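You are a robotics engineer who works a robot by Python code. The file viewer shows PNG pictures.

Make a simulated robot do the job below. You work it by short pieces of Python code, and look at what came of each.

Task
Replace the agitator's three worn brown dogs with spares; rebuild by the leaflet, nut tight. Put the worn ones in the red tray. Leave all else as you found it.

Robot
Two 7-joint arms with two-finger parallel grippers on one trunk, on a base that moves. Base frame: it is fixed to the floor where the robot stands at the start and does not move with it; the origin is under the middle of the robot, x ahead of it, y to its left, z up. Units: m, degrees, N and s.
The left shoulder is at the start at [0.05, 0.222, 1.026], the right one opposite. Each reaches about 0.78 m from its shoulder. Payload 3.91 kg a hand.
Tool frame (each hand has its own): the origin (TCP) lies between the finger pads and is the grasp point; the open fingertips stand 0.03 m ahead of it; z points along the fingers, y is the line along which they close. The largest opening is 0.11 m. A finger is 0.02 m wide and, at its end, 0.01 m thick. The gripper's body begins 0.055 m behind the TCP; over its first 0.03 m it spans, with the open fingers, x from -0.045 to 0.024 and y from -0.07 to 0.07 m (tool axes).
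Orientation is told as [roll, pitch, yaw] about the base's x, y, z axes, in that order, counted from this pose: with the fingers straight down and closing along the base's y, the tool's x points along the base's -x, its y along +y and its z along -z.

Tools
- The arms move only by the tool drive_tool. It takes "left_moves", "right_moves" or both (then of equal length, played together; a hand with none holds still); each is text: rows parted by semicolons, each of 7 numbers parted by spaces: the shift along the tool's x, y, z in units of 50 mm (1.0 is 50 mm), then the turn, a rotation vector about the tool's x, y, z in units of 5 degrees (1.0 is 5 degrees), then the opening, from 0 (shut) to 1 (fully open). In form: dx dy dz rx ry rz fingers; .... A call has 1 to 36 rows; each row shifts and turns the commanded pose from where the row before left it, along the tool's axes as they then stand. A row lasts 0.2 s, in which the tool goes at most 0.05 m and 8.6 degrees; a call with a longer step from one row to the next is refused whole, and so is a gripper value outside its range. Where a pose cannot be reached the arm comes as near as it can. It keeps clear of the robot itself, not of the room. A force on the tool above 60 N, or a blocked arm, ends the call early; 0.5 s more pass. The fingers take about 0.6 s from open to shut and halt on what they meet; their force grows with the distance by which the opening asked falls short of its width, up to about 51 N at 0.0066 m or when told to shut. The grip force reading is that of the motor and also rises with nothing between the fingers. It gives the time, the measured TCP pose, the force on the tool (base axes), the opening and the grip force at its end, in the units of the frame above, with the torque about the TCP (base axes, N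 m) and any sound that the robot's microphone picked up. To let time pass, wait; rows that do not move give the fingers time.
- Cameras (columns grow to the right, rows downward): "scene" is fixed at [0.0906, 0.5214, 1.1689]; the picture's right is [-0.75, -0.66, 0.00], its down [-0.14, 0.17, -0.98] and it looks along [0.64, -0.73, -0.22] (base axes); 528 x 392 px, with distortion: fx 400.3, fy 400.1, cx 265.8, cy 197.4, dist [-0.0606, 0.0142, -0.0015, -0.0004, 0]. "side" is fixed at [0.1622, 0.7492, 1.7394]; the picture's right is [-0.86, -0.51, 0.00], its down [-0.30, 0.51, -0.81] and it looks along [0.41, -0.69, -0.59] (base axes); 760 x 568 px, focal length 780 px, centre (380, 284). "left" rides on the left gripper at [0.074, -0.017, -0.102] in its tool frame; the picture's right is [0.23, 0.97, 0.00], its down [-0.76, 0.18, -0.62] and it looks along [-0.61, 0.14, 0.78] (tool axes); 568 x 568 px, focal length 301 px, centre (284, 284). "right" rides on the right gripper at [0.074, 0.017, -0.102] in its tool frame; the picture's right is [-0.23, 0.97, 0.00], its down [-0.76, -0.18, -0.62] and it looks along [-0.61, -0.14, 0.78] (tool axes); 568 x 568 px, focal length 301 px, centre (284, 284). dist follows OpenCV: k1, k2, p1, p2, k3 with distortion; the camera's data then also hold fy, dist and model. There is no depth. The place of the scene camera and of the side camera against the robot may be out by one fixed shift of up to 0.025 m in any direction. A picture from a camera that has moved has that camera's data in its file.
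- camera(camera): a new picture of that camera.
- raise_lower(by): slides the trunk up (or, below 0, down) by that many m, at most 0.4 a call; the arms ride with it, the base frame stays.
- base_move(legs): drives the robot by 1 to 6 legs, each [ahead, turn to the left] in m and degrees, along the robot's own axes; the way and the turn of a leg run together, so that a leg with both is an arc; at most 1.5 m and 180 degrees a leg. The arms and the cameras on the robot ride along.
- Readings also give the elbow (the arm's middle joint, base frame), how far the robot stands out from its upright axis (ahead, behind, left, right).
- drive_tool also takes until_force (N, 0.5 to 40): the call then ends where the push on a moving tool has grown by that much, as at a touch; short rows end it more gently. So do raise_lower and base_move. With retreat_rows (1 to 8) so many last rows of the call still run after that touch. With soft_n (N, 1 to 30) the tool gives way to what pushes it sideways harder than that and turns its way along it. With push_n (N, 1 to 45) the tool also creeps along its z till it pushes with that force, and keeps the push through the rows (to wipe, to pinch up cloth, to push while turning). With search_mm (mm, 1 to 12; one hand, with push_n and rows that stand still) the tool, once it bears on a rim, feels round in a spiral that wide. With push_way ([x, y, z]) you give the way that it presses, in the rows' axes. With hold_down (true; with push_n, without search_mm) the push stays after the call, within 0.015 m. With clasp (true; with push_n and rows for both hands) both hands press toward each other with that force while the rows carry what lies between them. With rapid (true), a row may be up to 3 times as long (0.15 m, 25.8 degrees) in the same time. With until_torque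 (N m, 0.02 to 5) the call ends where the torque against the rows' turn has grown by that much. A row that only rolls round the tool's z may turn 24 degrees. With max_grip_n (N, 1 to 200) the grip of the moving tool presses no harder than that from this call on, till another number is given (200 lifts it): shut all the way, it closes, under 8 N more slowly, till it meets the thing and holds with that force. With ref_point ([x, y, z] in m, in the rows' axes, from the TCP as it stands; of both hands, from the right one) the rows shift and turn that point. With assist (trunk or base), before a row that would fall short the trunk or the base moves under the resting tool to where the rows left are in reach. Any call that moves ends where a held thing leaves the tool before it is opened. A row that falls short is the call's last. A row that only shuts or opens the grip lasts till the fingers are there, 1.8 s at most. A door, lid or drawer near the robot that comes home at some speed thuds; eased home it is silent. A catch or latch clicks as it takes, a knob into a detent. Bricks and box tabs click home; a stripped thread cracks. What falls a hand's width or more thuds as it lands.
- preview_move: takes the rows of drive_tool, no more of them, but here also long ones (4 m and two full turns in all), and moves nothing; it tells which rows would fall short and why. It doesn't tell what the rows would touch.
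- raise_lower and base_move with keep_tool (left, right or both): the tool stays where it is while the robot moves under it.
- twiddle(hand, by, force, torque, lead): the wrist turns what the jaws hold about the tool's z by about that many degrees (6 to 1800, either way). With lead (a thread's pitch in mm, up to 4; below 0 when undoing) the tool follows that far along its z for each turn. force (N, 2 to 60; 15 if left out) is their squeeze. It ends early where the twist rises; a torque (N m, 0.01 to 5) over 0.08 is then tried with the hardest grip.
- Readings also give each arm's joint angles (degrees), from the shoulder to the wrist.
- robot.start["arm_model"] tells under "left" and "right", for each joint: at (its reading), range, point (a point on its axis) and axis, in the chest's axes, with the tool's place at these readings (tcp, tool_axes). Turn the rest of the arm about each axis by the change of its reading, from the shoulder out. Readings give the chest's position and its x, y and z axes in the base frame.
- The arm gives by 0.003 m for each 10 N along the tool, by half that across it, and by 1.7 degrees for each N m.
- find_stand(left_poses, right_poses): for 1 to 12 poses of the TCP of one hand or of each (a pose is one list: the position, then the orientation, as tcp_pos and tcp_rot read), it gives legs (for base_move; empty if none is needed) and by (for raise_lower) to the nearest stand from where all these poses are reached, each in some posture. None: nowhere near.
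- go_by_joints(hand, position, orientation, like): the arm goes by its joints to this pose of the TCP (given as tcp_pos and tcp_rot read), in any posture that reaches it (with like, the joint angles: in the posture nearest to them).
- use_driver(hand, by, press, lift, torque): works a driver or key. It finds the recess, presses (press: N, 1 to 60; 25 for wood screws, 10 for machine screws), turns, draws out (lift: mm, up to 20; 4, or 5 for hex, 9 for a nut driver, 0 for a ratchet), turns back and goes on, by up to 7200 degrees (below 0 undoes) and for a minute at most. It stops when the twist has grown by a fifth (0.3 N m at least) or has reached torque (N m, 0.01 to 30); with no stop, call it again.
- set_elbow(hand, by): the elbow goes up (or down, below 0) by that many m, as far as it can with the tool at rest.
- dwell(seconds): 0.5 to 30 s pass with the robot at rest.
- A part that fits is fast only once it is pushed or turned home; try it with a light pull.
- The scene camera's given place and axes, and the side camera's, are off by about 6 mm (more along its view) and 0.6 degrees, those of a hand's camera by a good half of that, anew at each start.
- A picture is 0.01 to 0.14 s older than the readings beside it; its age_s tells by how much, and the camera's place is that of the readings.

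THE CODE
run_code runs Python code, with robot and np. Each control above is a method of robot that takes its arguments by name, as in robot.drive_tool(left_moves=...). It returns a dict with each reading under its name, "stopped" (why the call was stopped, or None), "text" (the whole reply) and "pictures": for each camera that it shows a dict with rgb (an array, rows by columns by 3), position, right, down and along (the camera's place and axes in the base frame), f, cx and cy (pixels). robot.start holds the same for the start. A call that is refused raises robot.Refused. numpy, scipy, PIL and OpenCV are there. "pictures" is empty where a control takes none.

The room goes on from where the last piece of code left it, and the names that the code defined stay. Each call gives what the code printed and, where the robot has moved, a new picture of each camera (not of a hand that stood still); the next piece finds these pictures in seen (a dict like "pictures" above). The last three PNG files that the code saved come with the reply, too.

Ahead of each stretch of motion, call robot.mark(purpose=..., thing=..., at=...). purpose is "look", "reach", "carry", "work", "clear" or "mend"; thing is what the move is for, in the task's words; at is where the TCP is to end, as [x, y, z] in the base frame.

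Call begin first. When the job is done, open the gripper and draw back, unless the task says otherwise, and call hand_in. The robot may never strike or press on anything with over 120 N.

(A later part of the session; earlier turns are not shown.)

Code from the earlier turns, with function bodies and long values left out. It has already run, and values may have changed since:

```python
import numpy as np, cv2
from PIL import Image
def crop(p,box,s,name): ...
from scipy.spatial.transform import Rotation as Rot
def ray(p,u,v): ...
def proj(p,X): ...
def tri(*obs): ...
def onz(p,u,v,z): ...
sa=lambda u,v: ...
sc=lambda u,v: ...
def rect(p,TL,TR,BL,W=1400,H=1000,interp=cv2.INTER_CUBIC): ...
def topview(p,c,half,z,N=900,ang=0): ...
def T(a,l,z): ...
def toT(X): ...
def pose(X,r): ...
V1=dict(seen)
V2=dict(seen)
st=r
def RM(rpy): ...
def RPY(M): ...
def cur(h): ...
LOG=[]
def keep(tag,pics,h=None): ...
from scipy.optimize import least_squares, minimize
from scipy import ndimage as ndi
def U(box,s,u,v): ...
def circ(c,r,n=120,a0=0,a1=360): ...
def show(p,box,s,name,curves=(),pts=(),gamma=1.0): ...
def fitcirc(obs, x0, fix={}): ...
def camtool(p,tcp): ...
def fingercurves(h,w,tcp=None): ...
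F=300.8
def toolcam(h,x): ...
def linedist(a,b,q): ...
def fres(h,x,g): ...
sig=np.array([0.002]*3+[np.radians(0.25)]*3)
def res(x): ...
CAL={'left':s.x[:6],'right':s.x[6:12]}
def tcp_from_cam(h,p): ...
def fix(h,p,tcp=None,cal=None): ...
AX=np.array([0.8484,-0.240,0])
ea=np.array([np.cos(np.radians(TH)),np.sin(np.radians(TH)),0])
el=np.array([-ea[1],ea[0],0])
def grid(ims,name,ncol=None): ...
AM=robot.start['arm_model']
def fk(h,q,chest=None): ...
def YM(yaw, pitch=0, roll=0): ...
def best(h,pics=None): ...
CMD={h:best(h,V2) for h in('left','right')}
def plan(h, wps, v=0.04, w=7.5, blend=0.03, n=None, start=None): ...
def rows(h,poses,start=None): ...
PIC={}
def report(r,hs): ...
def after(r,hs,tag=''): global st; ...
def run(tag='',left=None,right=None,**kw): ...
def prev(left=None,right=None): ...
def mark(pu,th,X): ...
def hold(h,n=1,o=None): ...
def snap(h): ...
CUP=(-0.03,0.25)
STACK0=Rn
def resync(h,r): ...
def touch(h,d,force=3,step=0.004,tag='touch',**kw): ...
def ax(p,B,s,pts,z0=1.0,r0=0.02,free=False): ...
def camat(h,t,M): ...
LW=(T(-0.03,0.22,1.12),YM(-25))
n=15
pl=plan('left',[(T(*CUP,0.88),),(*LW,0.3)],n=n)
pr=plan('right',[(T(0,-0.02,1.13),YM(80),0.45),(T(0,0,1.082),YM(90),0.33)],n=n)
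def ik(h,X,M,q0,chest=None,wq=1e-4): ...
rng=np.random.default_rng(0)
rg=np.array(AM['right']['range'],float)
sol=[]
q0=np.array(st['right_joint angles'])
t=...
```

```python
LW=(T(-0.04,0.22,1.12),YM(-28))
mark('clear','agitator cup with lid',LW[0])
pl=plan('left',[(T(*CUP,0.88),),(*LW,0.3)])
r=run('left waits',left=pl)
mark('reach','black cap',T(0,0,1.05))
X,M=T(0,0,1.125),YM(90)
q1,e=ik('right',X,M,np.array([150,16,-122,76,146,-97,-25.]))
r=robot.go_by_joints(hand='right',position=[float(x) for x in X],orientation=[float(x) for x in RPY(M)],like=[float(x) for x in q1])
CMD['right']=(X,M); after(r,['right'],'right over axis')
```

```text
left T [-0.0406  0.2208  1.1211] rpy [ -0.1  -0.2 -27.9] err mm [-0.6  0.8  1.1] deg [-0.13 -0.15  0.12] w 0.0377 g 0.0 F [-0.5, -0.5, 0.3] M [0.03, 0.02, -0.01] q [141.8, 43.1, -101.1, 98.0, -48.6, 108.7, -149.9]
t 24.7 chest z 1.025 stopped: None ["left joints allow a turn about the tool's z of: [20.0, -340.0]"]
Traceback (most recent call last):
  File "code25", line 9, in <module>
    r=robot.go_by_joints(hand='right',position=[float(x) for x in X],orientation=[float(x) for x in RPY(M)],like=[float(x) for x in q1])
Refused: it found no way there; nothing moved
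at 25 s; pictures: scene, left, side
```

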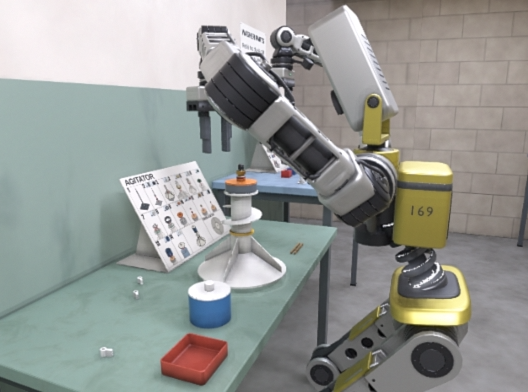

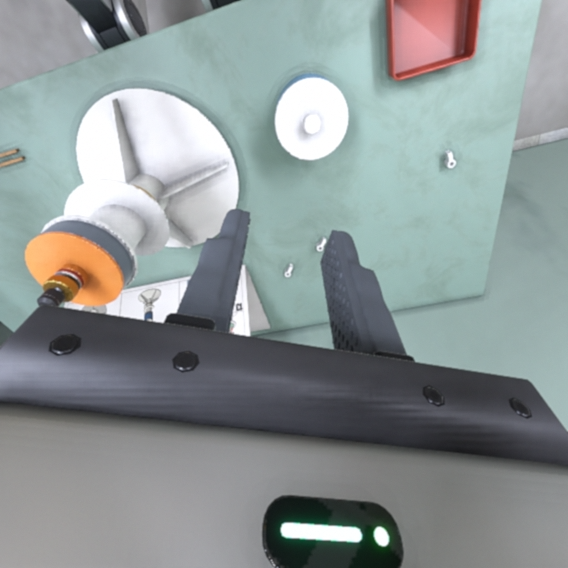

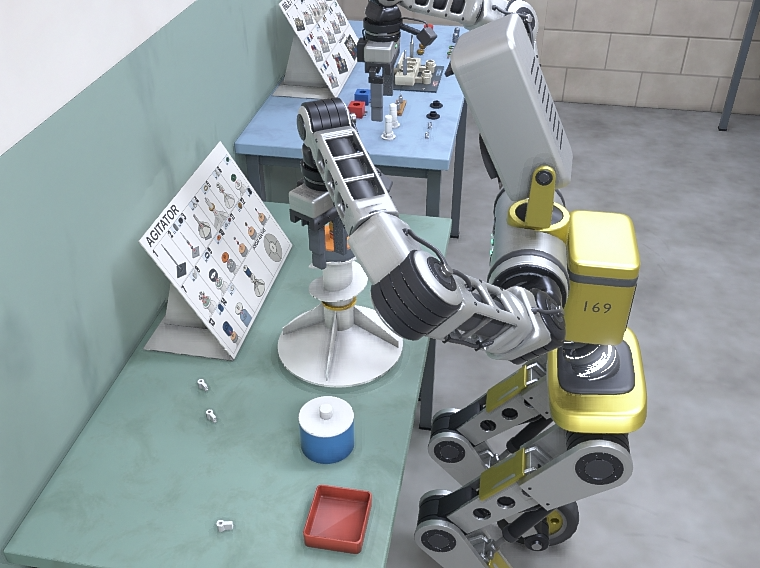

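```python
q0=np.array(st['right_joint angles']);X0=fk('right',q0)[0]
def pathq(q1):
    X1=fk('right',q1)[0];d=X1-X0;dev=0;zmin=9
    for f in np.linspace(0,1,21):
        t=fk('right',q0+(q1-q0)*f)[0];u=np.clip((t-X0)@d/(d@d),0,1);dev=max(dev,np.linalg.norm(t-X0-u*d));zmin=min(zmin,t[2])
    return round(dev,3),round(min(X0[2],X1[2])-zmin,3)
out=[]
for a,l,z in [(0,0,1.11),(0,-0.05,1.11),(-0.01,-0.1,1.11),(-0.02,-0.15,1.11),(0.03,-0.1,1.11),(0.03,-0.2,1.11),(0,-0.25,1.11),(0,0,1.085)]:
    for y in (90,45):
        for q3 in(-75,-90,-105,-120,-135):
            q1,e=ik('right',T(a,l,z),YM(y),np.array([140,20,q3,80,140,-97,-25.]))
            if e<3e-4: out.append((pathq(q1),(a,l,z,y),q1.round(0)))
for o in sorted(out,key=lambda o:o[0][0])[:25]: print(o)
```

```text
((np.float64(0.207), np.float64(0.066)), (0, -0.25, 1.11, 45), array([ 162.,   41., -141.,   91.,  137.,  -99.,  -15.]))
((np.float64(0.213), np.float64(0.064)), (0, -0.25, 1.11, 45), array([ 157.,   45., -131.,   91.,  132., -103.,  -11.]))
((np.float64(0.214), np.float64(0.064)), (0, -0.25, 1.11, 90), array([ 156.,   46., -129.,   91.,  131., -104.,  -55.]))
((np.float64(0.216), np.float64(0.003)), (0, 0, 1.085, 45), array([ 152.,    8., -127.,   83.,  153.,  -85.,    6.]))
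((np.float64(0.217), np.float64(0.063)), (0, -0.25, 1.11, 90), array([ 152.,   48., -123.,   91.,  128., -106.,  -53.]))
((np.float64(0.217), np.float64(0.062)), (0, -0.25, 1.11, 45), array([ 150.,   48., -121.,   91.,  127., -107.,   -7.]))
((np.float64(0.218), np.float64(0.062)), (0, -0.25, 1.11, 90), array([ 149.,   49., -119.,   91.,  127., -108.,  -52.]))
((np.float64(0.219), np.float64(0.061)), (0, -0.25, 1.11, 45), array([ 144.,   50., -111.,   91.,  124., -111.,   -4.]))
((np.float64(0.219), np.float64(0.061)), (0, -0.25, 1.11, 45), array([ 143.,   50., -110.,   91.,  124., -111.,   -4.]))
((np.float64(0.22), np.float64(0.028)), (0, -0.05, 1.11, 45), array([ 155.,   15., -129.,   85.,  152.,  -90.,    2.]))
((np.float64(0.22), np.float64(0.006)), (0, 0, 1.085, 45), array([ 149.,   10., -122.,   83.,  149.,  -87.,    9.]))
((np.float64(0.221), np.float64(0.025)), (0, 0, 1.11, 45), array([ 153.,    7., -126.,   79.,  154.,  -90.,    5.]))
((np.float64(0.221), np.float64(0.031)), (-0.01, -0.1, 1.11, 45), array([ 158.,   23., -132.,   91.,  149.,  -90.,   -1.]))
((np.float64(0.221), np.float64(0.059)), (0, -0.25, 1.11, 90), array([ 137.,   51., -101.,   91.,  121., -115.,  -47.]))
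((np.float64(0.221), np.float64(0.059)), (0, -0.25, 1.11, 90), array([ 138.,   51., -102.,   91.,  121., -115.,  -47.]))
((np.float64(0.223), np.float64(0.009)), (0, 0, 1.085, 90), array([ 145.,   12., -117.,   83.,  144.,  -89.,  -32.]))
((np.float64(0.223), np.float64(0.01)), (0, 0, 1.085, 45), array([ 145.,   12., -116.,   83.,  144.,  -90.,   13.]))
((np.float64(0.224), np.float64(0.027)), (0, 0, 1.11, 45), array([ 150.,    9., -121.,   79.,  150.,  -91.,    8.]))
((np.float64(0.224), np.float64(0.03)), (0, -0.05, 1.11, 45), array([ 151.,   17., -123.,   85.,  147.,  -92.,    6.]))
((np.float64(0.224), np.float64(0.032)), (-0.01, -0.1, 1.11, 45), array([ 154.,   26., -125.,   91.,  145.,  -93.,    3.]))
((np.float64(0.225), np.float64(0.037)), (-0.02, -0.15, 1.11, 45), array([ 162.,   30., -135.,   95.,  146.,  -92.,   -4.]))
((np.float64(0.226), np.float64(0.032)), (0, -0.05, 1.11, 90), array([ 148.,   19., -118.,   85.,  144.,  -94.,  -37.]))
((np.float64(0.226), np.float64(0.034)), (-0.01, -0.1, 1.11, 90), array([ 151.,   27., -121.,   91.,  142.,  -95.,  -39.]))
((np.float64(0.226), np.float64(0.013)), (0, 0, 1.085, 90), array([ 142.,   14., -112.,   83.,  140.,  -92.,  -29.]))
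((np.float64(0.227), np.float64(0.029)), (0, 0, 1.11, 90), array([ 147.,   11., -116.,   79.,  146.,  -93.,  -34.]))
at 25 s; pictures: none, as the robot has not moved
```

```python
def handpts(t,M):
    q=np.array([[x,y,z] for x in(-0.01,0.01) for y in(-0.07,0.07) for z in(0.03,)]+[[x,y,-0.055] for x in(-0.045,0.024) for y in(-0.07,0.07)]+[[0.1,0.017,-0.102],[0,0,-0.19]])
    return t+q@M.T
def clear_path(q1):
    da=9;dl=9
    for f in np.linspace(0,1,21):
        t,M,pts=fk('right',q0+(q1-q0)*f)
        for X in list(handpts(t,M))+[pts[3],(pts[3]+pts[5])/2]:
            x=toT(X)
            da=min(da,np.hypot(max(np.hypot(x[0],x[1])-0.06,0),max(x[2]-1.035,0)))
            s=np.clip((x[0]-0.197)*0.5+(x[2]-0.725)*0.866,0,0.3); ll=np.clip(x[1],-0.35,0.073)
            dl=min(dl,np.linalg.norm(x-np.array([0.197+0.5*s,ll,0.725+0.866*s])))
    return round(da,3),round(dl,3)
out=[]
for a,l,z in [(0.13,-0.2,0.99),(0.13,-0.25,0.98),(0.1,-0.22,1.02),(0.13,-0.18,1.02)]:
  for pitch in(-30,-40):
    for y in (0,15,30):
        for qq in([90,50,-60,80,110,-80,30],[120,55,-90,80,120,-70,20],[150,45,-130,80,140,-60,20],[70,60,-30,80,90,-90,40]):
            q1,e=ik('right',T(a,l,z),YM(y,pitch),np.array(qq,float))
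            if e<3e-4: out.append((pathq(q1),clear_path(q1),(a,l,z,y,pitch),q1.round(0)))
for o in sorted(out,key=lambda o:o[0][0])[:30]: print([float(x) for x in o[0]+o[1]],o[2],o[3])
print(YM(0,-40)[:,2]@ea)
```

```text
[0.232, 0.007, 0.142, 0.127] (0.13, -0.25, 0.98, 30, -40) [ 65.  59. -37. 103.  79. -83.   6.]
[0.233, 0.015, 0.111, 0.173] (0.1, -0.22, 1.02, 30, -40) [ 75.  59. -41. 109.  83. -87.  15.]
[0.239, 0.029, 0.075, 0.185] (0.1, -0.22, 1.02, 0, -30) [ 157.   41. -147.  107.  111.  -55.   46.]
[0.239, 0.012, 0.111, 0.173] (0.1, -0.22, 1.02, 30, -40) [ 90.  65. -62. 109.  89. -78.  15.]
[0.24, 0.013, 0.142, 0.139] (0.13, -0.25, 0.98, 15, -40) [ 68.  58. -41. 108.  69. -86.  25.]
[0.241, 0.005, 0.142, 0.127] (0.13, -0.25, 0.98, 30, -40) [ 85.  66. -64. 103.  88. -71.   7.]
[0.242, 0.024, 0.11, 0.185] (0.1, -0.22, 1.02, 15, -40) [ 74.  56. -41. 113.  71. -94.  32.]
[0.243, 0.024, 0.12, 0.132] (0.13, -0.25, 0.98, 15, -30) [ 148.   48. -147.  101.  113.  -50.   21.]
[0.243, 0.016, 0.09, 0.169] (0.1, -0.22, 1.02, 30, -30) [ 150.   51. -139.  102.  120.  -57.    6.]
[0.244, 0.032, 0.118, 0.143] (0.13, -0.25, 0.98, 0, -30) [ 148.   44. -147.  103.  105.  -52.   43.]
[0.245, 0.017, 0.128, 0.124] (0.13, -0.25, 0.98, 30, -30) [ 143.   52. -141.   97.  119.  -53.   -1.]
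[0.248, 0.022, 0.077, 0.138] (0.13, -0.2, 0.99, 15, -30) [ 148.   40. -145.  102.  115.  -48.   27.]
[0.248, 0.022, 0.11, 0.173] (0.1, -0.22, 1.02, 30, -30) [  78.   52.  -41.  102.   82. -101.   14.]
[0.248, 0.031, 0.082, 0.184] (0.1, -0.22, 1.02, 0, -40) [ 158.   46. -146.  115.   94.  -51.   58.]
[0.248, 0.02, 0.11, 0.185] (0.1, -0.22, 1.02, 15, -40) [ 92.  63. -64. 113.  79. -82.  35.]
[0.249, 0.012, 0.142, 0.127] (0.13, -0.25, 0.98, 30, -30) [ 73.  54. -42.  97.  79. -95.   6.]
[0.249, 0.011, 0.142, 0.139] (0.13, -0.25, 0.98, 15, -40) [ 87.  65. -66. 108.  76. -75.  28.]
[0.249, 0.012, 0.139, 0.125] (0.13, -0.25, 0.98, 30, -40) [ 145.   59. -142.  103.  113.  -43.    1.]
[0.249, 0.017, 0.11, 0.173] (0.1, -0.22, 1.02, 30, -30) [ 95.  59. -65. 102.  91. -89.  15.]
[0.25, 0.015, 0.085, 0.129] (0.13, -0.2, 0.99, 30, -30) [ 143.   46. -139.   99.  120.  -51.    6.]
[0.25, 0.026, 0.064, 0.152] (0.13, -0.18, 1.02, 15, -30) [ 149.   37. -142.   99.  119.  -51.   27.]
[0.251, 0.009, 0.142, 0.127] (0.13, -0.25, 0.98, 30, -30) [ 89.  60. -66.  97.  89. -83.   7.]
[0.251, 0.022, 0.104, 0.181] (0.1, -0.22, 1.02, 15, -30) [ 146.   53. -131.  106.  107.  -63.   30.]
[0.252, 0.013, 0.111, 0.173] (0.1, -0.22, 1.02, 30, -40) [118.  67. -96. 109.  97. -66.  15.]
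[0.253, 0.017, 0.142, 0.14] (0.13, -0.25, 0.98, 15, -30) [ 74.  53. -45. 101.  72. -96.  23.]
[0.253, 0.022, 0.136, 0.154] (0.13, -0.25, 0.98, 0, -40) [ 70.  55. -45. 111.  59. -93.  42.]
[0.253, 0.028, 0.111, 0.186] (0.1, -0.22, 1.02, 15, -30) [  80.   51.  -44.  106.   76. -103.   30.]
[0.253, 0.014, 0.108, 0.171] (0.1, -0.22, 1.02, 30, -40) [ 146.   62. -131.  109.  108.  -53.   11.]
[0.253, 0.019, 0.07, 0.143] (0.13, -0.18, 1.02, 30, -30) [ 145.   42. -137.   96.  123.  -54.    7.]
[0.254, 0.017, 0.11, 0.132] (0.13, -0.2, 0.99, 30, -40) [ 70.  53. -41. 106.  75. -86.  14.]
0.6427876096865395
at 25 s; pictures: none, as the robot has not moved
```

```python
qs=np.array(st['right_joint angles']);out=[]
ends=[ik('right',T(0,0,1.11),YM(90),np.array([140,15,q3,80,140,-92,-30.]))[0] for q3 in(-85,-110,-130)]
for a,l,z in [(0.13,-0.2,0.99),(0.11,-0.2,1.03),(0.12,-0.25,1.0)]:
  for pitch in(-35,):
    for y in (0,20):
        for qq in([-30,130,50,90,140,-70,20],[-50,120,70,90,130,-60,20],[0,130,20,90,140,-70,20]):
            qa,e=ik('right',T(a,l,z),YM(y,pitch),np.array(qq,float))
            if e>3e-4: continue
            q0=qa;X0=fk('right',q0)[0]
            out.append(([[float(x) for x in pathq(q1)+clear_path(q1)] for q1 in ends],(a,l,z,y,pitch),qa.round(0)))
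for o in out: print(o)
q0=qs;X0=fk('right',q0)[0]
```

```text
([[0.249, 0.023, 0.014, 0.152], [0.244, 0.024, 0.015, 0.151], [0.24, 0.026, 0.011, 0.149]], (0.13, -0.2, 0.99, 0, -35), array([-32., 141.,  37., 107.,  99., -49.,  56.]))
([[0.248, 0.036, 0.007, 0.151], [0.241, 0.038, 0.011, 0.151], [0.236, 0.039, 0.004, 0.15]], (0.13, -0.2, 0.99, 0, -35), array([-47., 131.,  58., 107.,  88., -64.,  57.]))
([[0.256, 0.016, 0.019, 0.153], [0.253, 0.017, 0.018, 0.151], [0.25, 0.02, 0.019, 0.15]], (0.13, -0.2, 0.99, 0, -35), array([-27., 147.,  28., 107., 106., -42.,  54.]))
([[0.221, 0.019, 0.014, 0.14], [0.216, 0.019, 0.015, 0.14], [0.214, 0.02, 0.014, 0.14]], (0.13, -0.2, 0.99, 20, -35), array([-34., 133.,  40., 105., 108., -46.,  26.]))
([[0.226, 0.031, 0.01, 0.14], [0.219, 0.031, 0.009, 0.14], [0.214, 0.031, 0.01, 0.14]], (0.13, -0.2, 0.99, 20, -35), array([-48., 126.,  60., 105.,  97., -58.,  29.]))
([[0.229, 0.006, 0.019, 0.14], [0.227, 0.007, 0.023, 0.14], [0.226, 0.008, 0.02, 0.14]], (0.13, -0.2, 0.99, 20, -35), array([-26., 143.,  25., 105., 123., -35.,  18.]))
([[0.228, 0.037, 0.024, 0.168], [0.223, 0.037, 0.027, 0.168], [0.219, 0.038, 0.02, 0.167]], (0.11, -0.2, 1.03, 0, -35), array([-26., 139.,  38., 108., 104., -55.,  53.]))
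([[0.23, 0.05, 0.018, 0.167], [0.224, 0.051, 0.021, 0.168], [0.218, 0.052, 0.014, 0.167]], (0.11, -0.2, 1.03, 0, -35), array([-40., 130.,  59., 108.,  93., -68.,  55.]))
([[0.233, 0.03, 0.028, 0.17], [0.23, 0.029, 0.03, 0.169], [0.227, 0.031, 0.023, 0.168]], (0.11, -0.2, 1.03, 0, -35), array([-20., 146.,  29., 108., 112., -47.,  50.]))
([[0.203, 0.033, 0.024, 0.163], [0.198, 0.033, 0.023, 0.163], [0.195, 0.033, 0.017, 0.163]], (0.11, -0.2, 1.03, 20, -35), array([-29., 131.,  42., 106., 112., -52.,  25.]))
([[0.211, 0.046, 0.021, 0.161], [0.204, 0.045, 0.018, 0.162], [0.199, 0.044, 0.012, 0.162]], (0.11, -0.2, 1.03, 20, -35), array([-43., 124.,  62., 106., 101., -63.,  28.]))
([[0.207, 0.023, 0.028, 0.167], [0.203, 0.023, 0.026, 0.165], [0.202, 0.024, 0.02, 0.165]], (0.11, -0.2, 1.03, 20, -35), array([-21., 139.,  29., 106., 123., -44.,  19.]))
([[0.182, 0.038, 0.01, 0.15], [0.179, 0.039, 0.009, 0.149], [0.176, 0.041, 0.008, 0.149]], (0.12, -0.25, 1.0, 0, -35), array([-29., 131.,  36., 108.,  98., -53.,  48.]))
([[0.187, 0.05, 0.007, 0.15], [0.182, 0.05, 0.003, 0.149], [0.178, 0.052, 0.005, 0.15]], (0.12, -0.25, 1.0, 0, -35), array([-44., 122.,  58., 108.,  88., -67.,  49.]))
([[0.198, 0.026, 0.017, 0.153], [0.198, 0.028, 0.019, 0.151], [0.197, 0.029, 0.017, 0.149]], (0.12, -0.25, 1.0, 0, -35), array([-19., 146.,  16., 108., 115., -37.,  41.]))
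([[0.161, 0.032, 0.014, 0.146], [0.157, 0.033, 0.011, 0.144], [0.154, 0.034, 0.014, 0.143]], (0.12, -0.25, 1.0, 20, -35), array([-31., 124.,  39., 104., 109., -52.,  17.]))
([[0.171, 0.043, 0.012, 0.145], [0.166, 0.043, 0.008, 0.144], [0.162, 0.044, 0.012, 0.144]], (0.12, -0.25, 1.0, 20, -35), array([-47., 118.,  61., 104.,  99., -62.,  20.]))
([[0.166, 0.022, 0.017, 0.149], [0.165, 0.022, 0.017, 0.147], [0.163, 0.024, 0.018, 0.145]], (0.12, -0.25, 1.0, 20, -35), array([-22., 135.,  22., 104., 123., -41.,  10.]))
at 25 s; pictures: none, as the robot has not moved
```

```python
out=[]
ends={}
for E in[(0,0,1.15),(0,-0.06,1.13),(0,-0.12,1.11),(0,-0.15,1.09)]:
    ends[E]=ik('right',T(*E),YM(80),np.array([140,20,-110,80,140,-92,-30.]))[0]
for a,l,z in [(0.13,-0.25,1.0),(0.12,-0.24,1.03),(0.12,-0.22,1.03),(0.1,-0.24,1.06)]:
    for y in (10,20):
        qa,e=ik('right',T(a,l,z),YM(y,-35),np.array([-22,138,30,100,125,-50,20.]))
        if e>3e-4: continue
        q0=qa;X0=fk('right',q0)[0]
        print((a,l,z,y),qa.round(0),[[float(x) for x in pathq(q1)+clear_path(q1)[:1]] for q1 in ends.values()])
cam=camat('right',T(0.13,-0.25,1.0),YM(15,-35))
for n,X in dict(s7=T(0.27,0.03,0.85),s8=T(0.27,-0.035,0.85),s10=T(0.27,-0.17,0.85),s12=T(0.27,-0.3,0.85),s13=T(0.22,0.03,0.77)).items(): print(n,proj(cam,X).round(0),np.linalg.norm(X-cam['position']).round(3))
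```

```text
(0.13, -0.25, 1.0, 10) [-23. 138.  23. 104. 116. -41.  27.] [[0.197, 0.027, 0.041], [0.192, 0.024, 0.029], [0.194, 0.026, 0.035], [0.196, 0.031, 0.054]]
(0.13, -0.25, 1.0, 20) [-26. 132.  28. 102. 119. -44.  11.] [[0.183, 0.025, 0.038], [0.177, 0.021, 0.029], [0.177, 0.024, 0.035], [0.179, 0.028, 0.053]]
(0.12, -0.24, 1.03, 10) [-20. 139.  25. 104. 118. -45.  26.] [[0.198, 0.035, 0.05], [0.193, 0.033, 0.036], [0.196, 0.037, 0.04], [0.198, 0.044, 0.056]]
(0.12, -0.24, 1.03, 20) [-23. 133.  30. 102. 121. -48.  13.] [[0.185, 0.034, 0.046], [0.179, 0.032, 0.037], [0.18, 0.035, 0.04], [0.182, 0.042, 0.055]]
(0.12, -0.22, 1.03, 10) [-22. 139.  29. 105. 115. -46.  31.] [[0.215, 0.033, 0.05], [0.21, 0.03, 0.037], [0.213, 0.035, 0.039], [0.214, 0.041, 0.055]]
(0.12, -0.22, 1.03, 20) [-22. 137.  28. 103. 123. -45.  14.] [[0.205, 0.028, 0.049], [0.2, 0.026, 0.039], [0.202, 0.03, 0.041], [0.203, 0.037, 0.056]]
(0.1, -0.24, 1.06, 10) [-15. 137.  26. 105. 121. -50.  26.] [[0.182, 0.044, 0.05], [0.177, 0.044, 0.043], [0.18, 0.05, 0.044], [0.182, 0.057, 0.058]]
(0.1, -0.24, 1.06, 20) [-17. 132.  30. 103. 123. -53.  12.] [[0.171, 0.043, 0.046], [0.165, 0.043, 0.043], [0.167, 0.048, 0.044], [0.169, 0.055, 0.058]]
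s7 [506. 168.] 0.438
s8 [452. 171.] 0.397
s10 [333. 179.] 0.337
s12 [206. 187.] 0.324
s13 [517.  71.] 0.453
at 25 s; pictures: none, as the robot has not moved
```

```python
XL=T(0.12,-0.245,1.02)
pr=plan('right',[(XL,YM(20,-35),0.33)])
t=prev(right=pr); assert t.startswith('every row')
mark('look','leaflet',XL)
r=run('leaflet',right=pr)
LEAF=PIC['right']
im=rect(LEAF,T(0.348,0.073,0.983),T(0.345,-0.348,0.983),T(0.1977,0.0726,0.7254),1800,1280,cv2.INTER_LANCZOS4);Image.fromarray(im).save('b.png')
```

```text
every row is in reach
right T [ 0.1202 -0.244   1.0208] rpy [ -0.2 -35.   20.2] err mm [0.2 1.  0.8] deg [-0.12 -0.12  0.08] w 0.0358 g 0.1 F [0.1, 0.4, -1.0] M [0.0, -0.02, -0.04] q [-32.6, 124.4, 44.1, 102.7, 108.9, -55.6, 17.7]
t 26.8 chest z 1.0252 stopped: None ["right joints allow a turn about the tool's z of: [170.0, -190.0]"]
at 27 s; pictures: scene, right, left, side, b.png
```

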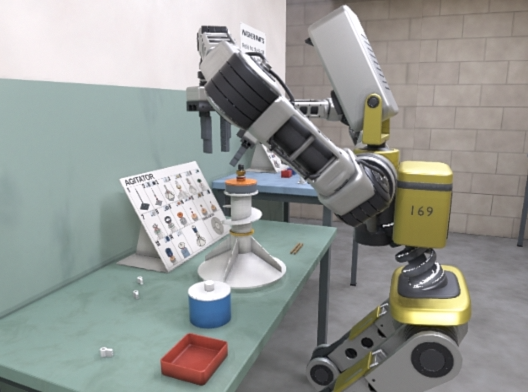

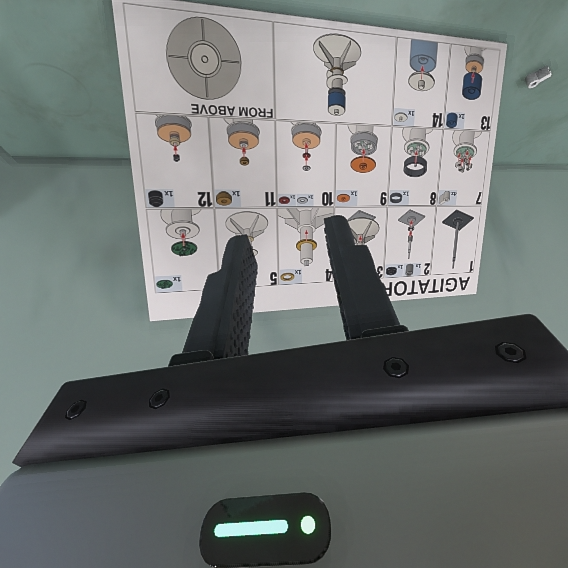

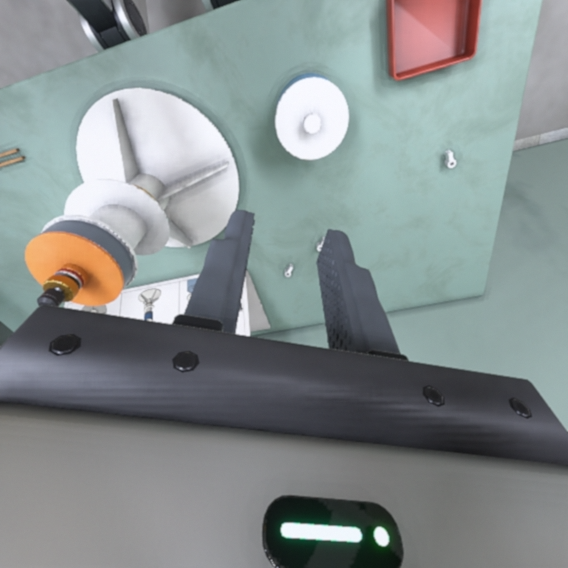

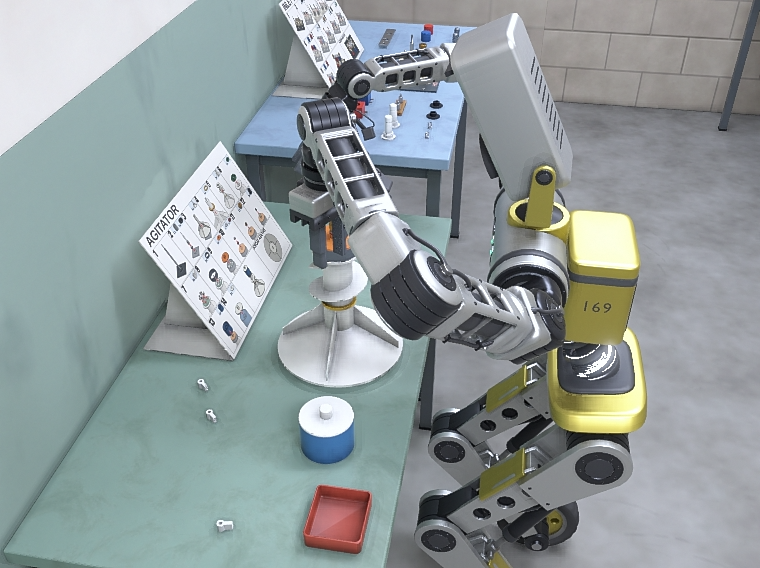

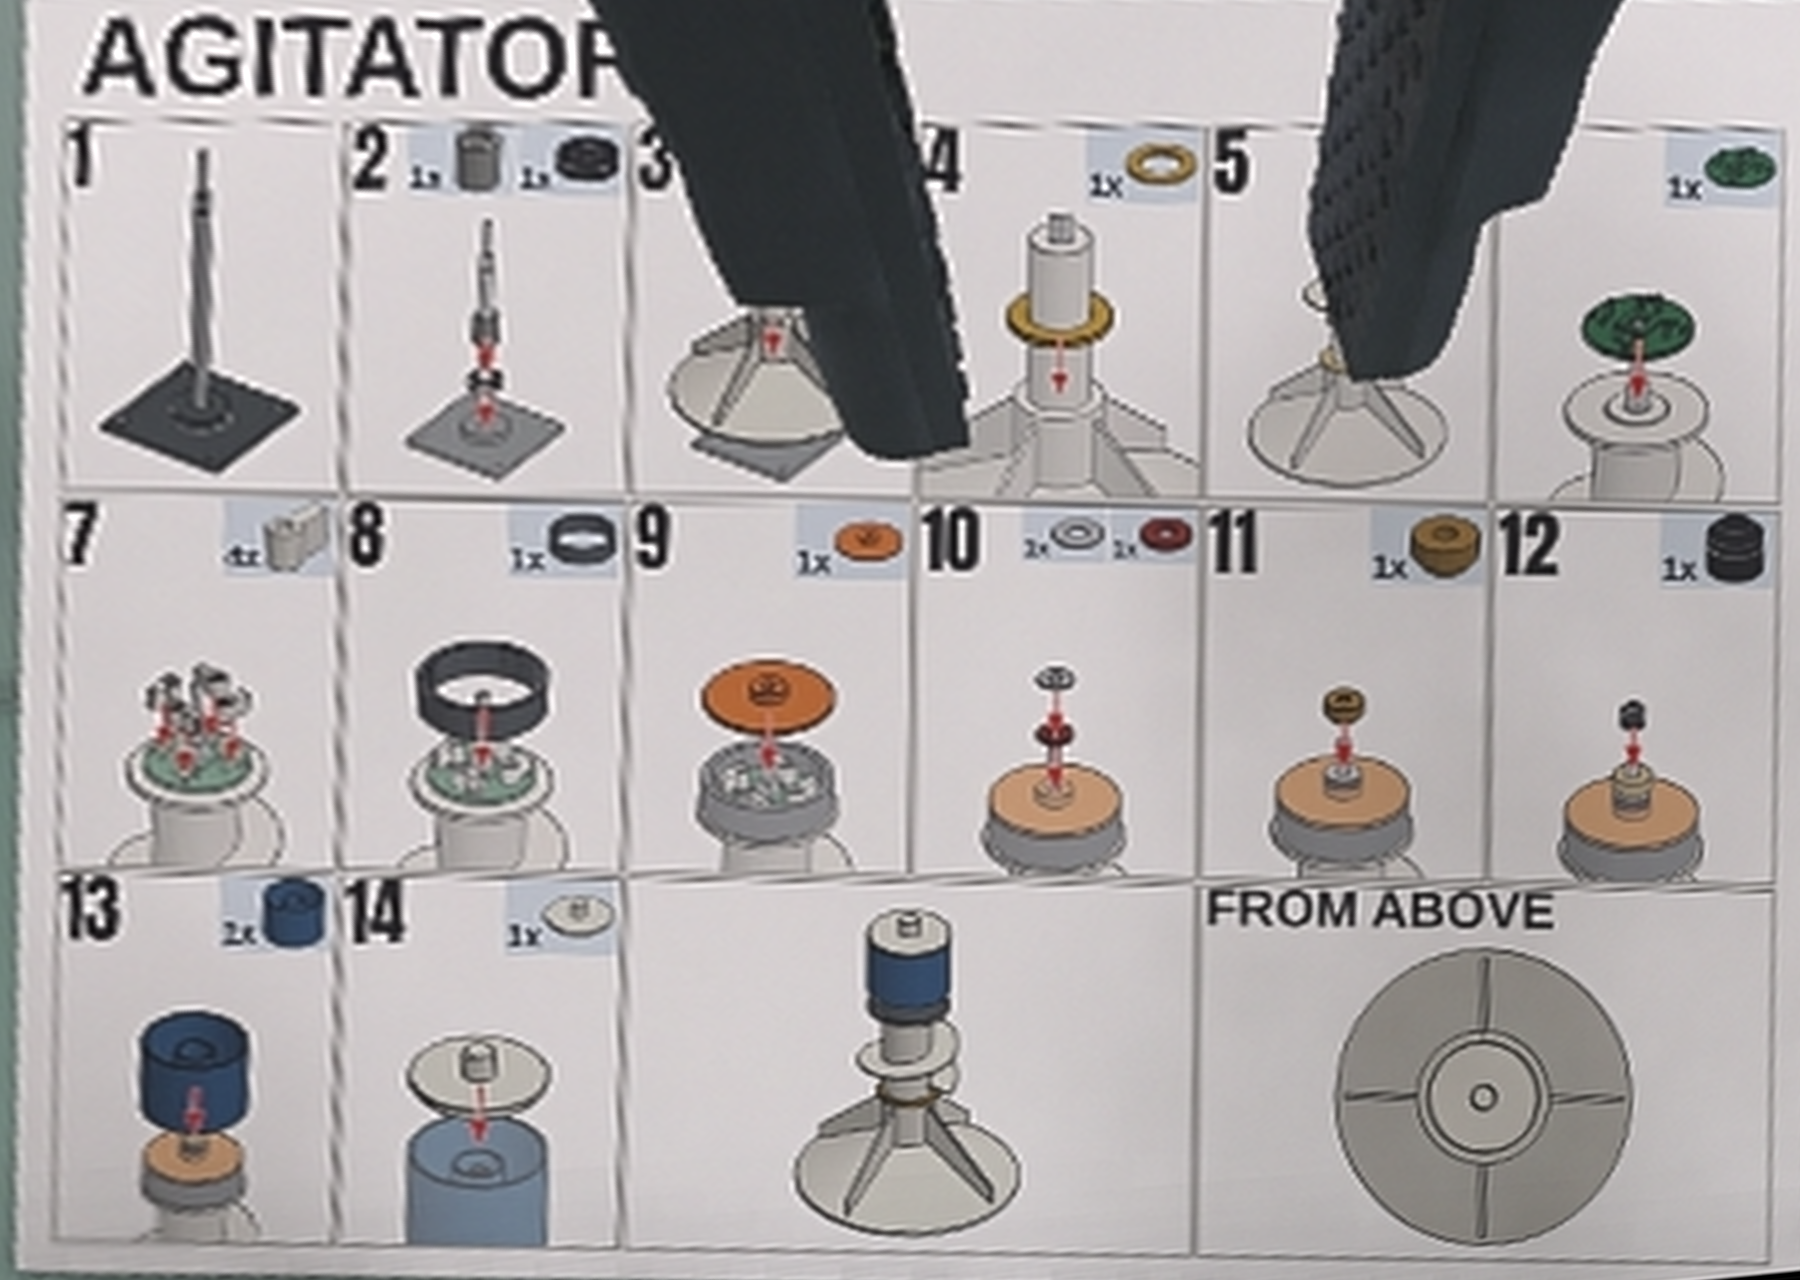

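```python
q0=np.array(st['right_joint angles']);X0=fk('right',q0)[0]
def handpts(t,M,hw=0.03):
    q=np.array([[x,y,z] for x in(-0.01,0.01) for y in(-hw,hw) for z in(0.03,)]+[[x,y,-0.055] for x in(-0.045,0.024) for y in(-0.07,0.07)]+[[0.1,0.017,-0.102],[0,0,-0.19]])
    return t+q@M.T
for E in[(0,0,1.15),(0,-0.02,1.16),(0,-0.13,1.12)]:
    q1,e=ik('right',T(*E),YM(85),np.array([145,15,-110,76,143,-100,-30.]));print(E,q1.round(0),e,pathq(q1),clear_path(q1))
E=(0,0,1.15);X,M=T(*E),YM(90)
q1,e=ik('right',X,M,np.array([145,15,-110,76,143,-100,-30.]))
assert clear_path(q1)[0]>0.04
mark('reach','black cap',T(0,0,1.05))
r=robot.go_by_joints(hand='right',position=[float(x) for x in X],orientation=[float(x) for x in RPY(M)],like=[float(x) for x in q1])
CMD['right']=(X,M); after(r,['right'],'right over axis')
```

```text
(0, 0, 1.15) [ 145.   10. -110.   70.  143. -102.  -29.] 1.4719108476052303e-08 (np.float64(0.177), np.float64(0.041)) (np.float64(0.023), np.float64(0.169))
(0, -0.02, 1.16) [ 146.   12. -110.   71.  143. -104.  -30.] 1.315524044080983e-08 (np.float64(0.178), np.float64(0.038)) (np.float64(0.03), np.float64(0.175))
(0, -0.13, 1.12) [ 147.   32. -115.   88.  136. -101.  -35.] 2.5635729774212848e-08 (np.float64(0.171), np.float64(0.035)) (np.float64(0.043), np.float64(0.175))
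Traceback (most recent call last):
  File "code31", line 10, in <module>
    assert clear_path(q1)[0]>0.04
           ^^^^^^^^^^^^^^^^^^^^^^
AssertionError
at 27 s; pictures: none, as the robot has not moved
```

```python
E=(0,-0.13,1.125);X,M=T(*E),YM(85)
q1,e=ik('right',X,M,np.array([147,32,-115,88,136,-101,-35.]));print(clear_path(q1))
mark('reach','black cap',T(0,0,1.05))
r=robot.go_by_joints(hand='right',position=[float(x) for x in X],orientation=[float(x) for x in RPY(M)],like=[float(x) for x in q1])
CMD['right']=(X,M); after(r,['right'],'right beside axis')
pr=plan('right',[(T(0,-0.01,1.105),YM(90)),(T(0,0,1.078),)])
t=prev(right=pr); assert t.startswith('every row')
r=run('above cap',right=pr)
show(PIC['right'],(190,110,390,330),5,'a.png',[circ(T(0,0,0.9894),0.043),circ(T(0,0,1.0325),0.0083),circ(T(0,0,1.0163),0.0125)]+fingercurves('right',st['right_gripper_width']+0.0027,PIC['right']['tcp']))
```

```text
(np.float64(0.045), np.float64(0.175))
right T [ 1.1000e-03 -1.3030e-01  1.1249e+00] rpy [ 0.3 -0.  84.9] err mm [ 1.1 -0.3 -0.1] deg [-0.07  0.29 -0.07] w 0.0358 g 0.0 F [0.1, -1.0, 0.6] M [-0.01, 0.02, 0.04] q [143.5, 33.1, -109.4, 87.4, 133.4, -104.4, -32.6]
t 33.0 chest z 1.0263 stopped: None []
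every row is in reach
right T [9.0000e-04 0.0000e+00 1.0775e+00] rpy [ 0.2 -0.1 89.9] err mm [ 0.9  0.  -0.5] deg [ 0.07  0.23 -0.13] w 0.0358 g 0.0 F [0.3, 0.5, 0.4] M [0.0, 0.0, 0.01] q [137.2, 15.2, -106.4, 84.8, 135.2, -93.2, -25.6]
t 34.5 chest z 1.0264 stopped: None ["right joints allow a turn about the tool's z of: [220.0, -160.0]"]
at 35 s; pictures: scene, right, side, a.png
```

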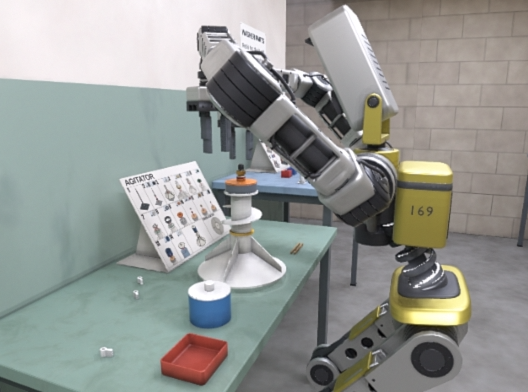

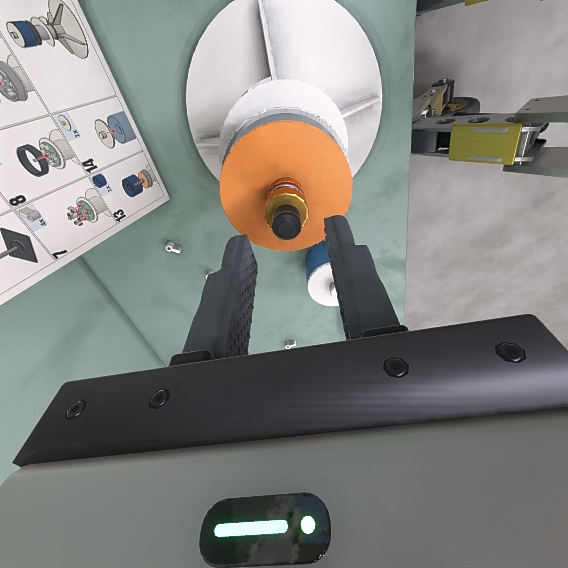

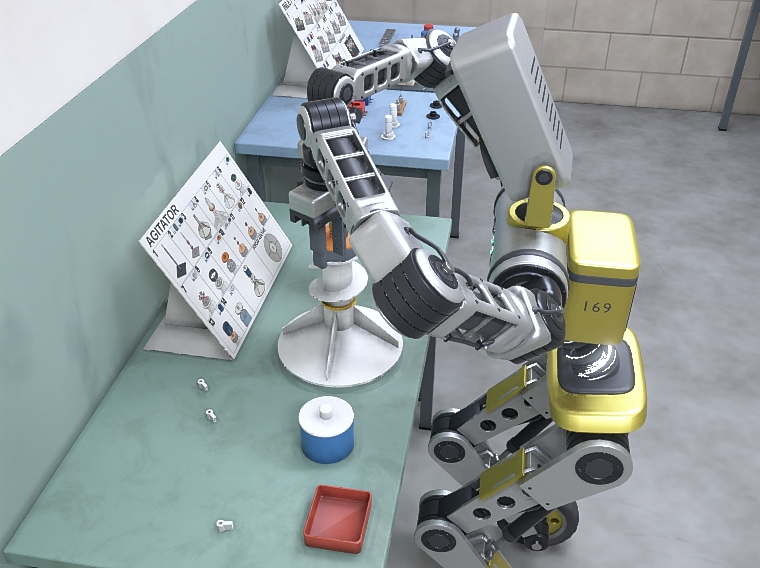

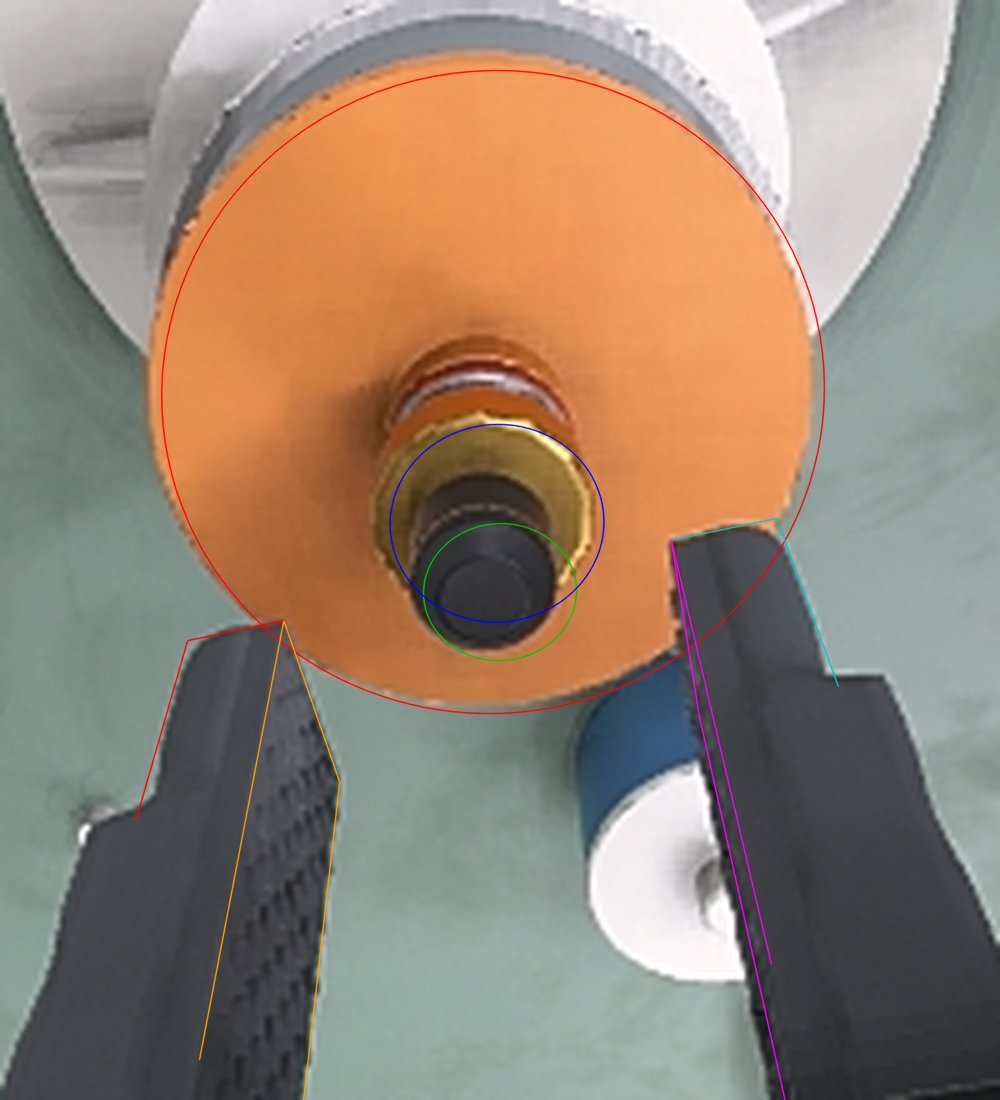

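```python
LTL,LTR,LBL=T(0.355,0.085,0.995),T(0.352,-0.36,0.995),T(0.1927,0.085,0.7167)
LW_,LH_=668,484   # 1.5 px per mm
def lX(u,v): return LTL+u/(LW_-1)*(LTR-LTL)+v/(LH_-1)*(LBL-LTL)
views=[dict(tag='v1',cam=h,p=V1[h],tcp=None) for h in('left','right')]+[e for e in LOG]
print([(i,v['tag'],v['cam']) for i,v in enumerate(views)])
def gray(im): return cv2.cvtColor(im,cv2.COLOR_RGB2GRAY).astype(np.float32)
tpl=gray(rect(LEAF,LTL,LTR,LBL,LW_,LH_)); tplb=cv2.GaussianBlur(tpl,(0,0),1.6)
mask=(cv2.erode((cv2.GaussianBlur(tpl,(0,0),6)>70).astype(np.uint8),np.ones((35,35))));mask[:25]=0;mask[-25:]=0;mask[:,:25]=0;mask[:,-25:]=0
fe=cv2.goodFeaturesToTrack(cv2.GaussianBlur(tpl,(0,0),2.5),90,0.02,22,mask=mask,blockSize=11).reshape(-1,2).astype(int)
def match(view):
    c=fix(view['cam'],view['p'],view['tcp']); im=gray(rect(c,LTL,LTR,LBL,LW_,LH_));o={}
    im=cv2.GaussianBlur(im,(0,0),1.0);H=15;Sx=9
    for k,(u,v) in enumerate(fe):
        if min(u,v)<H+Sx or u+H+Sx>=LW_ or v+H+Sx>=LH_: continue
        X=lX(u,v);q=proj(c,X)
        if (X-c['position'])@c['along']<0.05 or not(8<q[0]<560 and 8<q[1]<400): continue
        m=cv2.matchTemplate(im[v-H-Sx:v+H+Sx+1,u-H-Sx:u+H+Sx+1],tplb[v-H:v+H+1,u-H:u+H+1],cv2.TM_CCOEFF_NORMED)
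        j,i=np.unravel_index(m.argmax(),m.shape)
        if m[j,i]<0.88 or i in(0,2*Sx) or j in(0,2*Sx): continue
        di=0.5*(m[j,i-1]-m[j,i+1])/(m[j,i-1]-2*m[j,i]+m[j,i+1]);dj=0.5*(m[j-1,i]-m[j+1,i])/(m[j-1,i]-2*m[j,i]+m[j+1,i])
        o[k]=proj(c,lX(u+i+di-Sx,v+j+dj-Sx))
    return o
for v in views: v['m']=match(v)
print(len(fe),[(v['tag'],v['cam'],len(v['m'])) for v in views])
```

```text
[(0, 'v1', 'left'), (1, 'v1', 'right'), (2, 'v2', 'right'), (3, 'v2', 'left'), (4, 'above lid', 'left'), (5, 'grip lid', 'left'), (6, 'lift lid', 'left'), (7, 'cup over table', 'left'), (8, 'touch', 'left'), (9, 'release cup', 'left'), (10, 'left waits', 'left'), (11, 'leaflet', 'right'), (12, 'right beside axis', 'right'), (13, 'above cap', 'right')]
90 [('v1', 'left', 9), ('v1', 'right', 25), ('v2', 'right', 55), ('v2', 'left', 41), ('above lid', 'left', 36), ('grip lid', 'left', 22), ('lift lid', 'left', 33), ('cup over table', 'left', 0), ('touch', 'left', 0), ('release cup', 'left', 0), ('left waits', 'left', 4), ('leaflet', 'right', 90), ('right beside axis', 'right', 70), ('above cap', 'right', 26)]
at 35 s; pictures: none, as the robot has not moved
```

```python
def rays(p,uv):
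    uv=np.atleast_2d(uv);d=p['along']+((uv[:,0]-p['cx'])/p['f'])[:,None]*p['right']+((uv[:,1]-p['cy'])/p['f'])[:,None]*p['down'];return d/np.linalg.norm(d,axis=1)[:,None]
def cylres(p,uv,c,z0,z1,r):
    d=rays(p,uv);o=p['position']
    t0=(z0-o[2])/d[:,2];t1=(z1-o[2])/d[:,2];ts=((np.array(c[:2])-o[:2])@d[:,:2].T)/(d[:,:2]**2).sum(1)
    t=np.clip(ts,np.minimum(t0,t1),np.maximum(t0,t1));return np.linalg.norm(o[:2]+d[:,:2]*t[:,None]-np.array(c[:2]),axis=1)-r
def edges(p,score,c,r,n=90,half=7,minjump=0.3,a0=0,a1=360):
    Q=proj(p,circ(c,r,n,a0,a1));Q2=proj(p,circ(c,r*1.05,n,a0,a1));out=[]
    tg=np.gradient(Q,axis=0);N=np.stack([tg[:,1],-tg[:,0]],1);N/=np.linalg.norm(N,axis=1)[:,None];N*=np.sign(((Q2-Q)*N).sum(1))[:,None]
    s=np.arange(-half,half+0.01,0.25)
    for q,nn in zip(Q,N):
        xy=q+s[:,None]*nn
        if xy.min()<1 or xy.max()>566: continue
        v=ndi.map_coordinates(score,[xy[:,1],xy[:,0]],order=1);a,b=v[:5].mean(),v[-5:].mean()
        if a-b<minjump: continue
        g=ndi.gaussian_filter1d(v,2.5,order=1);i=g.argmin()
        if 3<i<len(s)-4:
            di=0.5*(g[i-1]-g[i+1])/(g[i-1]-2*g[i]+g[i+1]);out.append(q+(s[i]+0.25*di)*nn)
    return np.array(out)
def orange(im): im=im.astype(float);return (im[...,0]-im[...,2])/120
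views.append(dict(tag='stack0',cam='right',p=V2['right'],tcp=views[2]['tcp'],m={},rgb=STACK0['rgb']))
for i in(10,12,13,14):
    v=views[i];c=fix(v['cam'],v['p'],v['tcp']);rgb=v.get('rgb',v['p']['rgb'])
    v['disc']=edges(c,orange(rgb),T(0,0,0.988),0.043,minjump=0.6);print(v['tag'],len(v['disc']))
def pview(v,cal,dx):
    t,M=v['t0'];t=t+dx[:3];M=Rot.from_rotvec(dx[3:]).as_matrix()@M;c=toolcam(v['cam'],cal)
    return dict(position=t+M@c['position'],right=M@c['right'],down=M@c['down'],along=M@c['along'],f=F,cx=283.5,cy=283.5)
for v in views: v['t0']=fix(v['cam'],v['p'],v['tcp'])['tcp']
use=[i for i,v in enumerate(views) if len(v['m'])>3 and i!=14]
views[2]['disc']=views[14]['disc']
ln=np.cross(LTR-LTL,LBL-LTL);ln/=np.linalg.norm(ln)
def ba(x,detail=False):
    cal={'left':x[:6],'right':x[6:12]};g=x[12:15];pl=x[15:18];dc=x[18:23];dv=x[23:].reshape(-1,6)
    o=[fres('left',cal['left'],g)*0.7,fres('right',cal['right'],g)*0.7,x[:6]/sig,x[6:12]/sig,g/np.array([0.002,0.001,0.0007]),[(dc[4]-0.003)/0.001]]
    cams={}
    for k,i in enumerate(use):
        v=views[i];cams[i]=pview(v,cal[v['cam']],dv[k]);sp=0.0008 if v['tag']=='v1' else 0.0004
        o.append(dv[k]/np.array([sp]*3+[np.radians(0.06)]*3))
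    # leaflet points from the close view, on the fitted plane
    ref=cams[11];keys=list(views[11]['m']);d=rays(ref,np.array([views[11]['m'][k] for k in keys]))
    n=ln+pl[0]*el+pl[1]*np.cross(ln,el);n/=np.linalg.norm(n);p0=lX(330,240)+pl[2]*ln
    XX=dict(zip(keys,ref['position']+d*(((p0-ref['position'])@n)/(d@n))[:,None]))
    for i in use:
        v=views[i]
        if i!=11:
            ks=[k for k in v['m'] if k in XX];e=(proj(cams[i],np.array([XX[k] for k in ks]))-np.array([v['m'][k] for k in ks])).ravel();o.append(e/0.35)
            if detail: print(v['tag'],v['cam'],'leaf rms',np.sqrt(np.mean(e**2)).round(2))
        if 'disc' in v:
            e=cylres(cams[i],v['disc'],dc[:2],dc[2]-dc[4],dc[2],dc[3]);o.append(e/0.0005)
            if detail: print('   disc rms mm',(1e3*np.sqrt(np.mean(e**2))).round(2))
    return np.concatenate(o)
x0=np.r_[CAL['left'],CAL['right'],0.0014,-0.0004,-0.0004,0,0,0,AX[0],AX[1],0.9894,0.043,0.003,np.zeros(6*len(use))]
s=least_squares(ba,x0,x_scale=1e-3,loss='soft_l1');x=s.x;ba(x,True)
cov=np.linalg.inv(s.jac.T@s.jac);sd=np.sqrt(np.diag(cov))
print('L',(x[:3]*1e3).round(2),np.degrees(x[3:6]).round(2),(sd[:3]*1e3).round(2));print('R',(x[6:9]*1e3).round(2),np.degrees(x[9:12]).round(2),(sd[6:9]*1e3).round(2));print('g',(x[12:15]*1e3).round(2))
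print('disc',toT([x[18],x[19],x[20]]),x[21:23].round(4),(sd[18:23]*1e3).round(2))
for k,i in enumerate(use): print(views[i]['tag'],(x[23+6*k:26+6*k]*1e3).round(2),np.degrees(x[26+6*k:29+6*k]).round(2))
```

```text
left waits 85
right beside axis 46
above cap 84
stack0 83
v1 left leaf rms 0.17
v1 right leaf rms 0.08
v2 right leaf rms 0.05
   disc rms mm 0.09
v2 left leaf rms 0.13
above lid left leaf rms 0.24
grip lid left leaf rms 0.12
lift lid left leaf rms 0.15
left waits left leaf rms 0.13
   disc rms mm 0.56
right beside axis right leaf rms 0.07
   disc rms mm 1.19
above cap right leaf rms 0.07
   disc rms mm 0.43
L [-2.26 -0.2   2.88] [ 0.19 -0.04  0.32] [0.43 0.27 0.96]
R [ 2.15 -2.33  1.84] [-0.04 -0.07 -0.22] [0.37 0.23 0.85]
g [ 0.78 -0.44 -1.02]
disc [ 1.100e-03 -5.000e-04  9.889e-01] [0.0428 0.0032] [0.32 0.3  0.92 0.09 0.24]
v1 [ 0.31 -0.25  0.2 ] [-0.01 -0.02 -0.01]
v1 [0.35 0.07 0.16] [-0.01 -0.03  0.01]
v2 [0.04 0.23 0.17] [0.01 0.03 0.01]
v2 [-0.09 -0.06 -0.05] [ 0.01  0.02 -0.03]
above lid [ 0.07 -0.24  0.27] [-0.03 -0.04 -0.03]
grip lid [ 0.01  0.23 -0.09] [0.03 0.01 0.03]
lift lid [0.16 0.46 0.22] [ 0.02 -0.05  0.07]
left waits [ 0.03 -0.1  -0.13] [ 0.01  0.09 -0.02]
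leaflet [ 0.06 -0.24 -0.12] [ 0.01  0.01 -0.01]
right beside axis [-0.2  -0.27 -0.37] [0.02 0.01 0.  ]
above cap [-0.31  0.14 -0.01] [ 0.   -0.02  0.  ]
at 35 s; pictures: none, as the robot has not moved
```

```python
CAL={'left':x[:6].copy(),'right':x[6:12].copy()};G=x[12:15].copy();AX=np.array([x[18],x[19],0]);TIP=0.03+G[2]
def fingercurves(h,w,tcp=None):
    t,M=tcp or cur(h); out=[];hw=0.01+G[1]
    for s_ in(1,-1):
        y=s_*(w/2+G[0]);q=np.array([[hw,y,-0.03],[hw,y,TIP],[-hw,y,TIP],[-hw,y,-0.03]]); out.append(t+q@M.T)
    return out
Rc=fix('right',views[13]['p'],views[13]['tcp']);Rb=fix('right',views[12]['p'],views[12]['tcp']);Rs=fix('right',V2['right'],views[2]['tcp']);Rs['rgb']=STACK0['rgb'];Lw=fix('left',views[10]['p'],views[10]['tcp'])
def around(p,X,half,s,curves=(),pts=(),gamma=1.0):
    q=proj(p,X);b=(int(q[0]-half),int(q[1]-half),int(q[0]-half)+2*half,int(q[1]-half)+2*half);im=show(p,b,s,None,curves,pts,gamma);return im,b
cv=[circ(T(0,0,z),r_) for z,r_ in[(0.9889,0.0115),(1.0165,0.0128),(1.031,0.0078)]]
ims=[around(p,T(0,0,1.012),40,10,cv) for p in(Rc,Rb,Rs,Lw)];print([b for _,b in ims]);grid([i for i,_ in ims],'a.png',2)
```

```text
[(246, 170, 326, 250), (286, 268, 366, 348), (465, 126, 545, 206), (20, 247, 100, 327)]
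at 35 s; pictures: a.png
```

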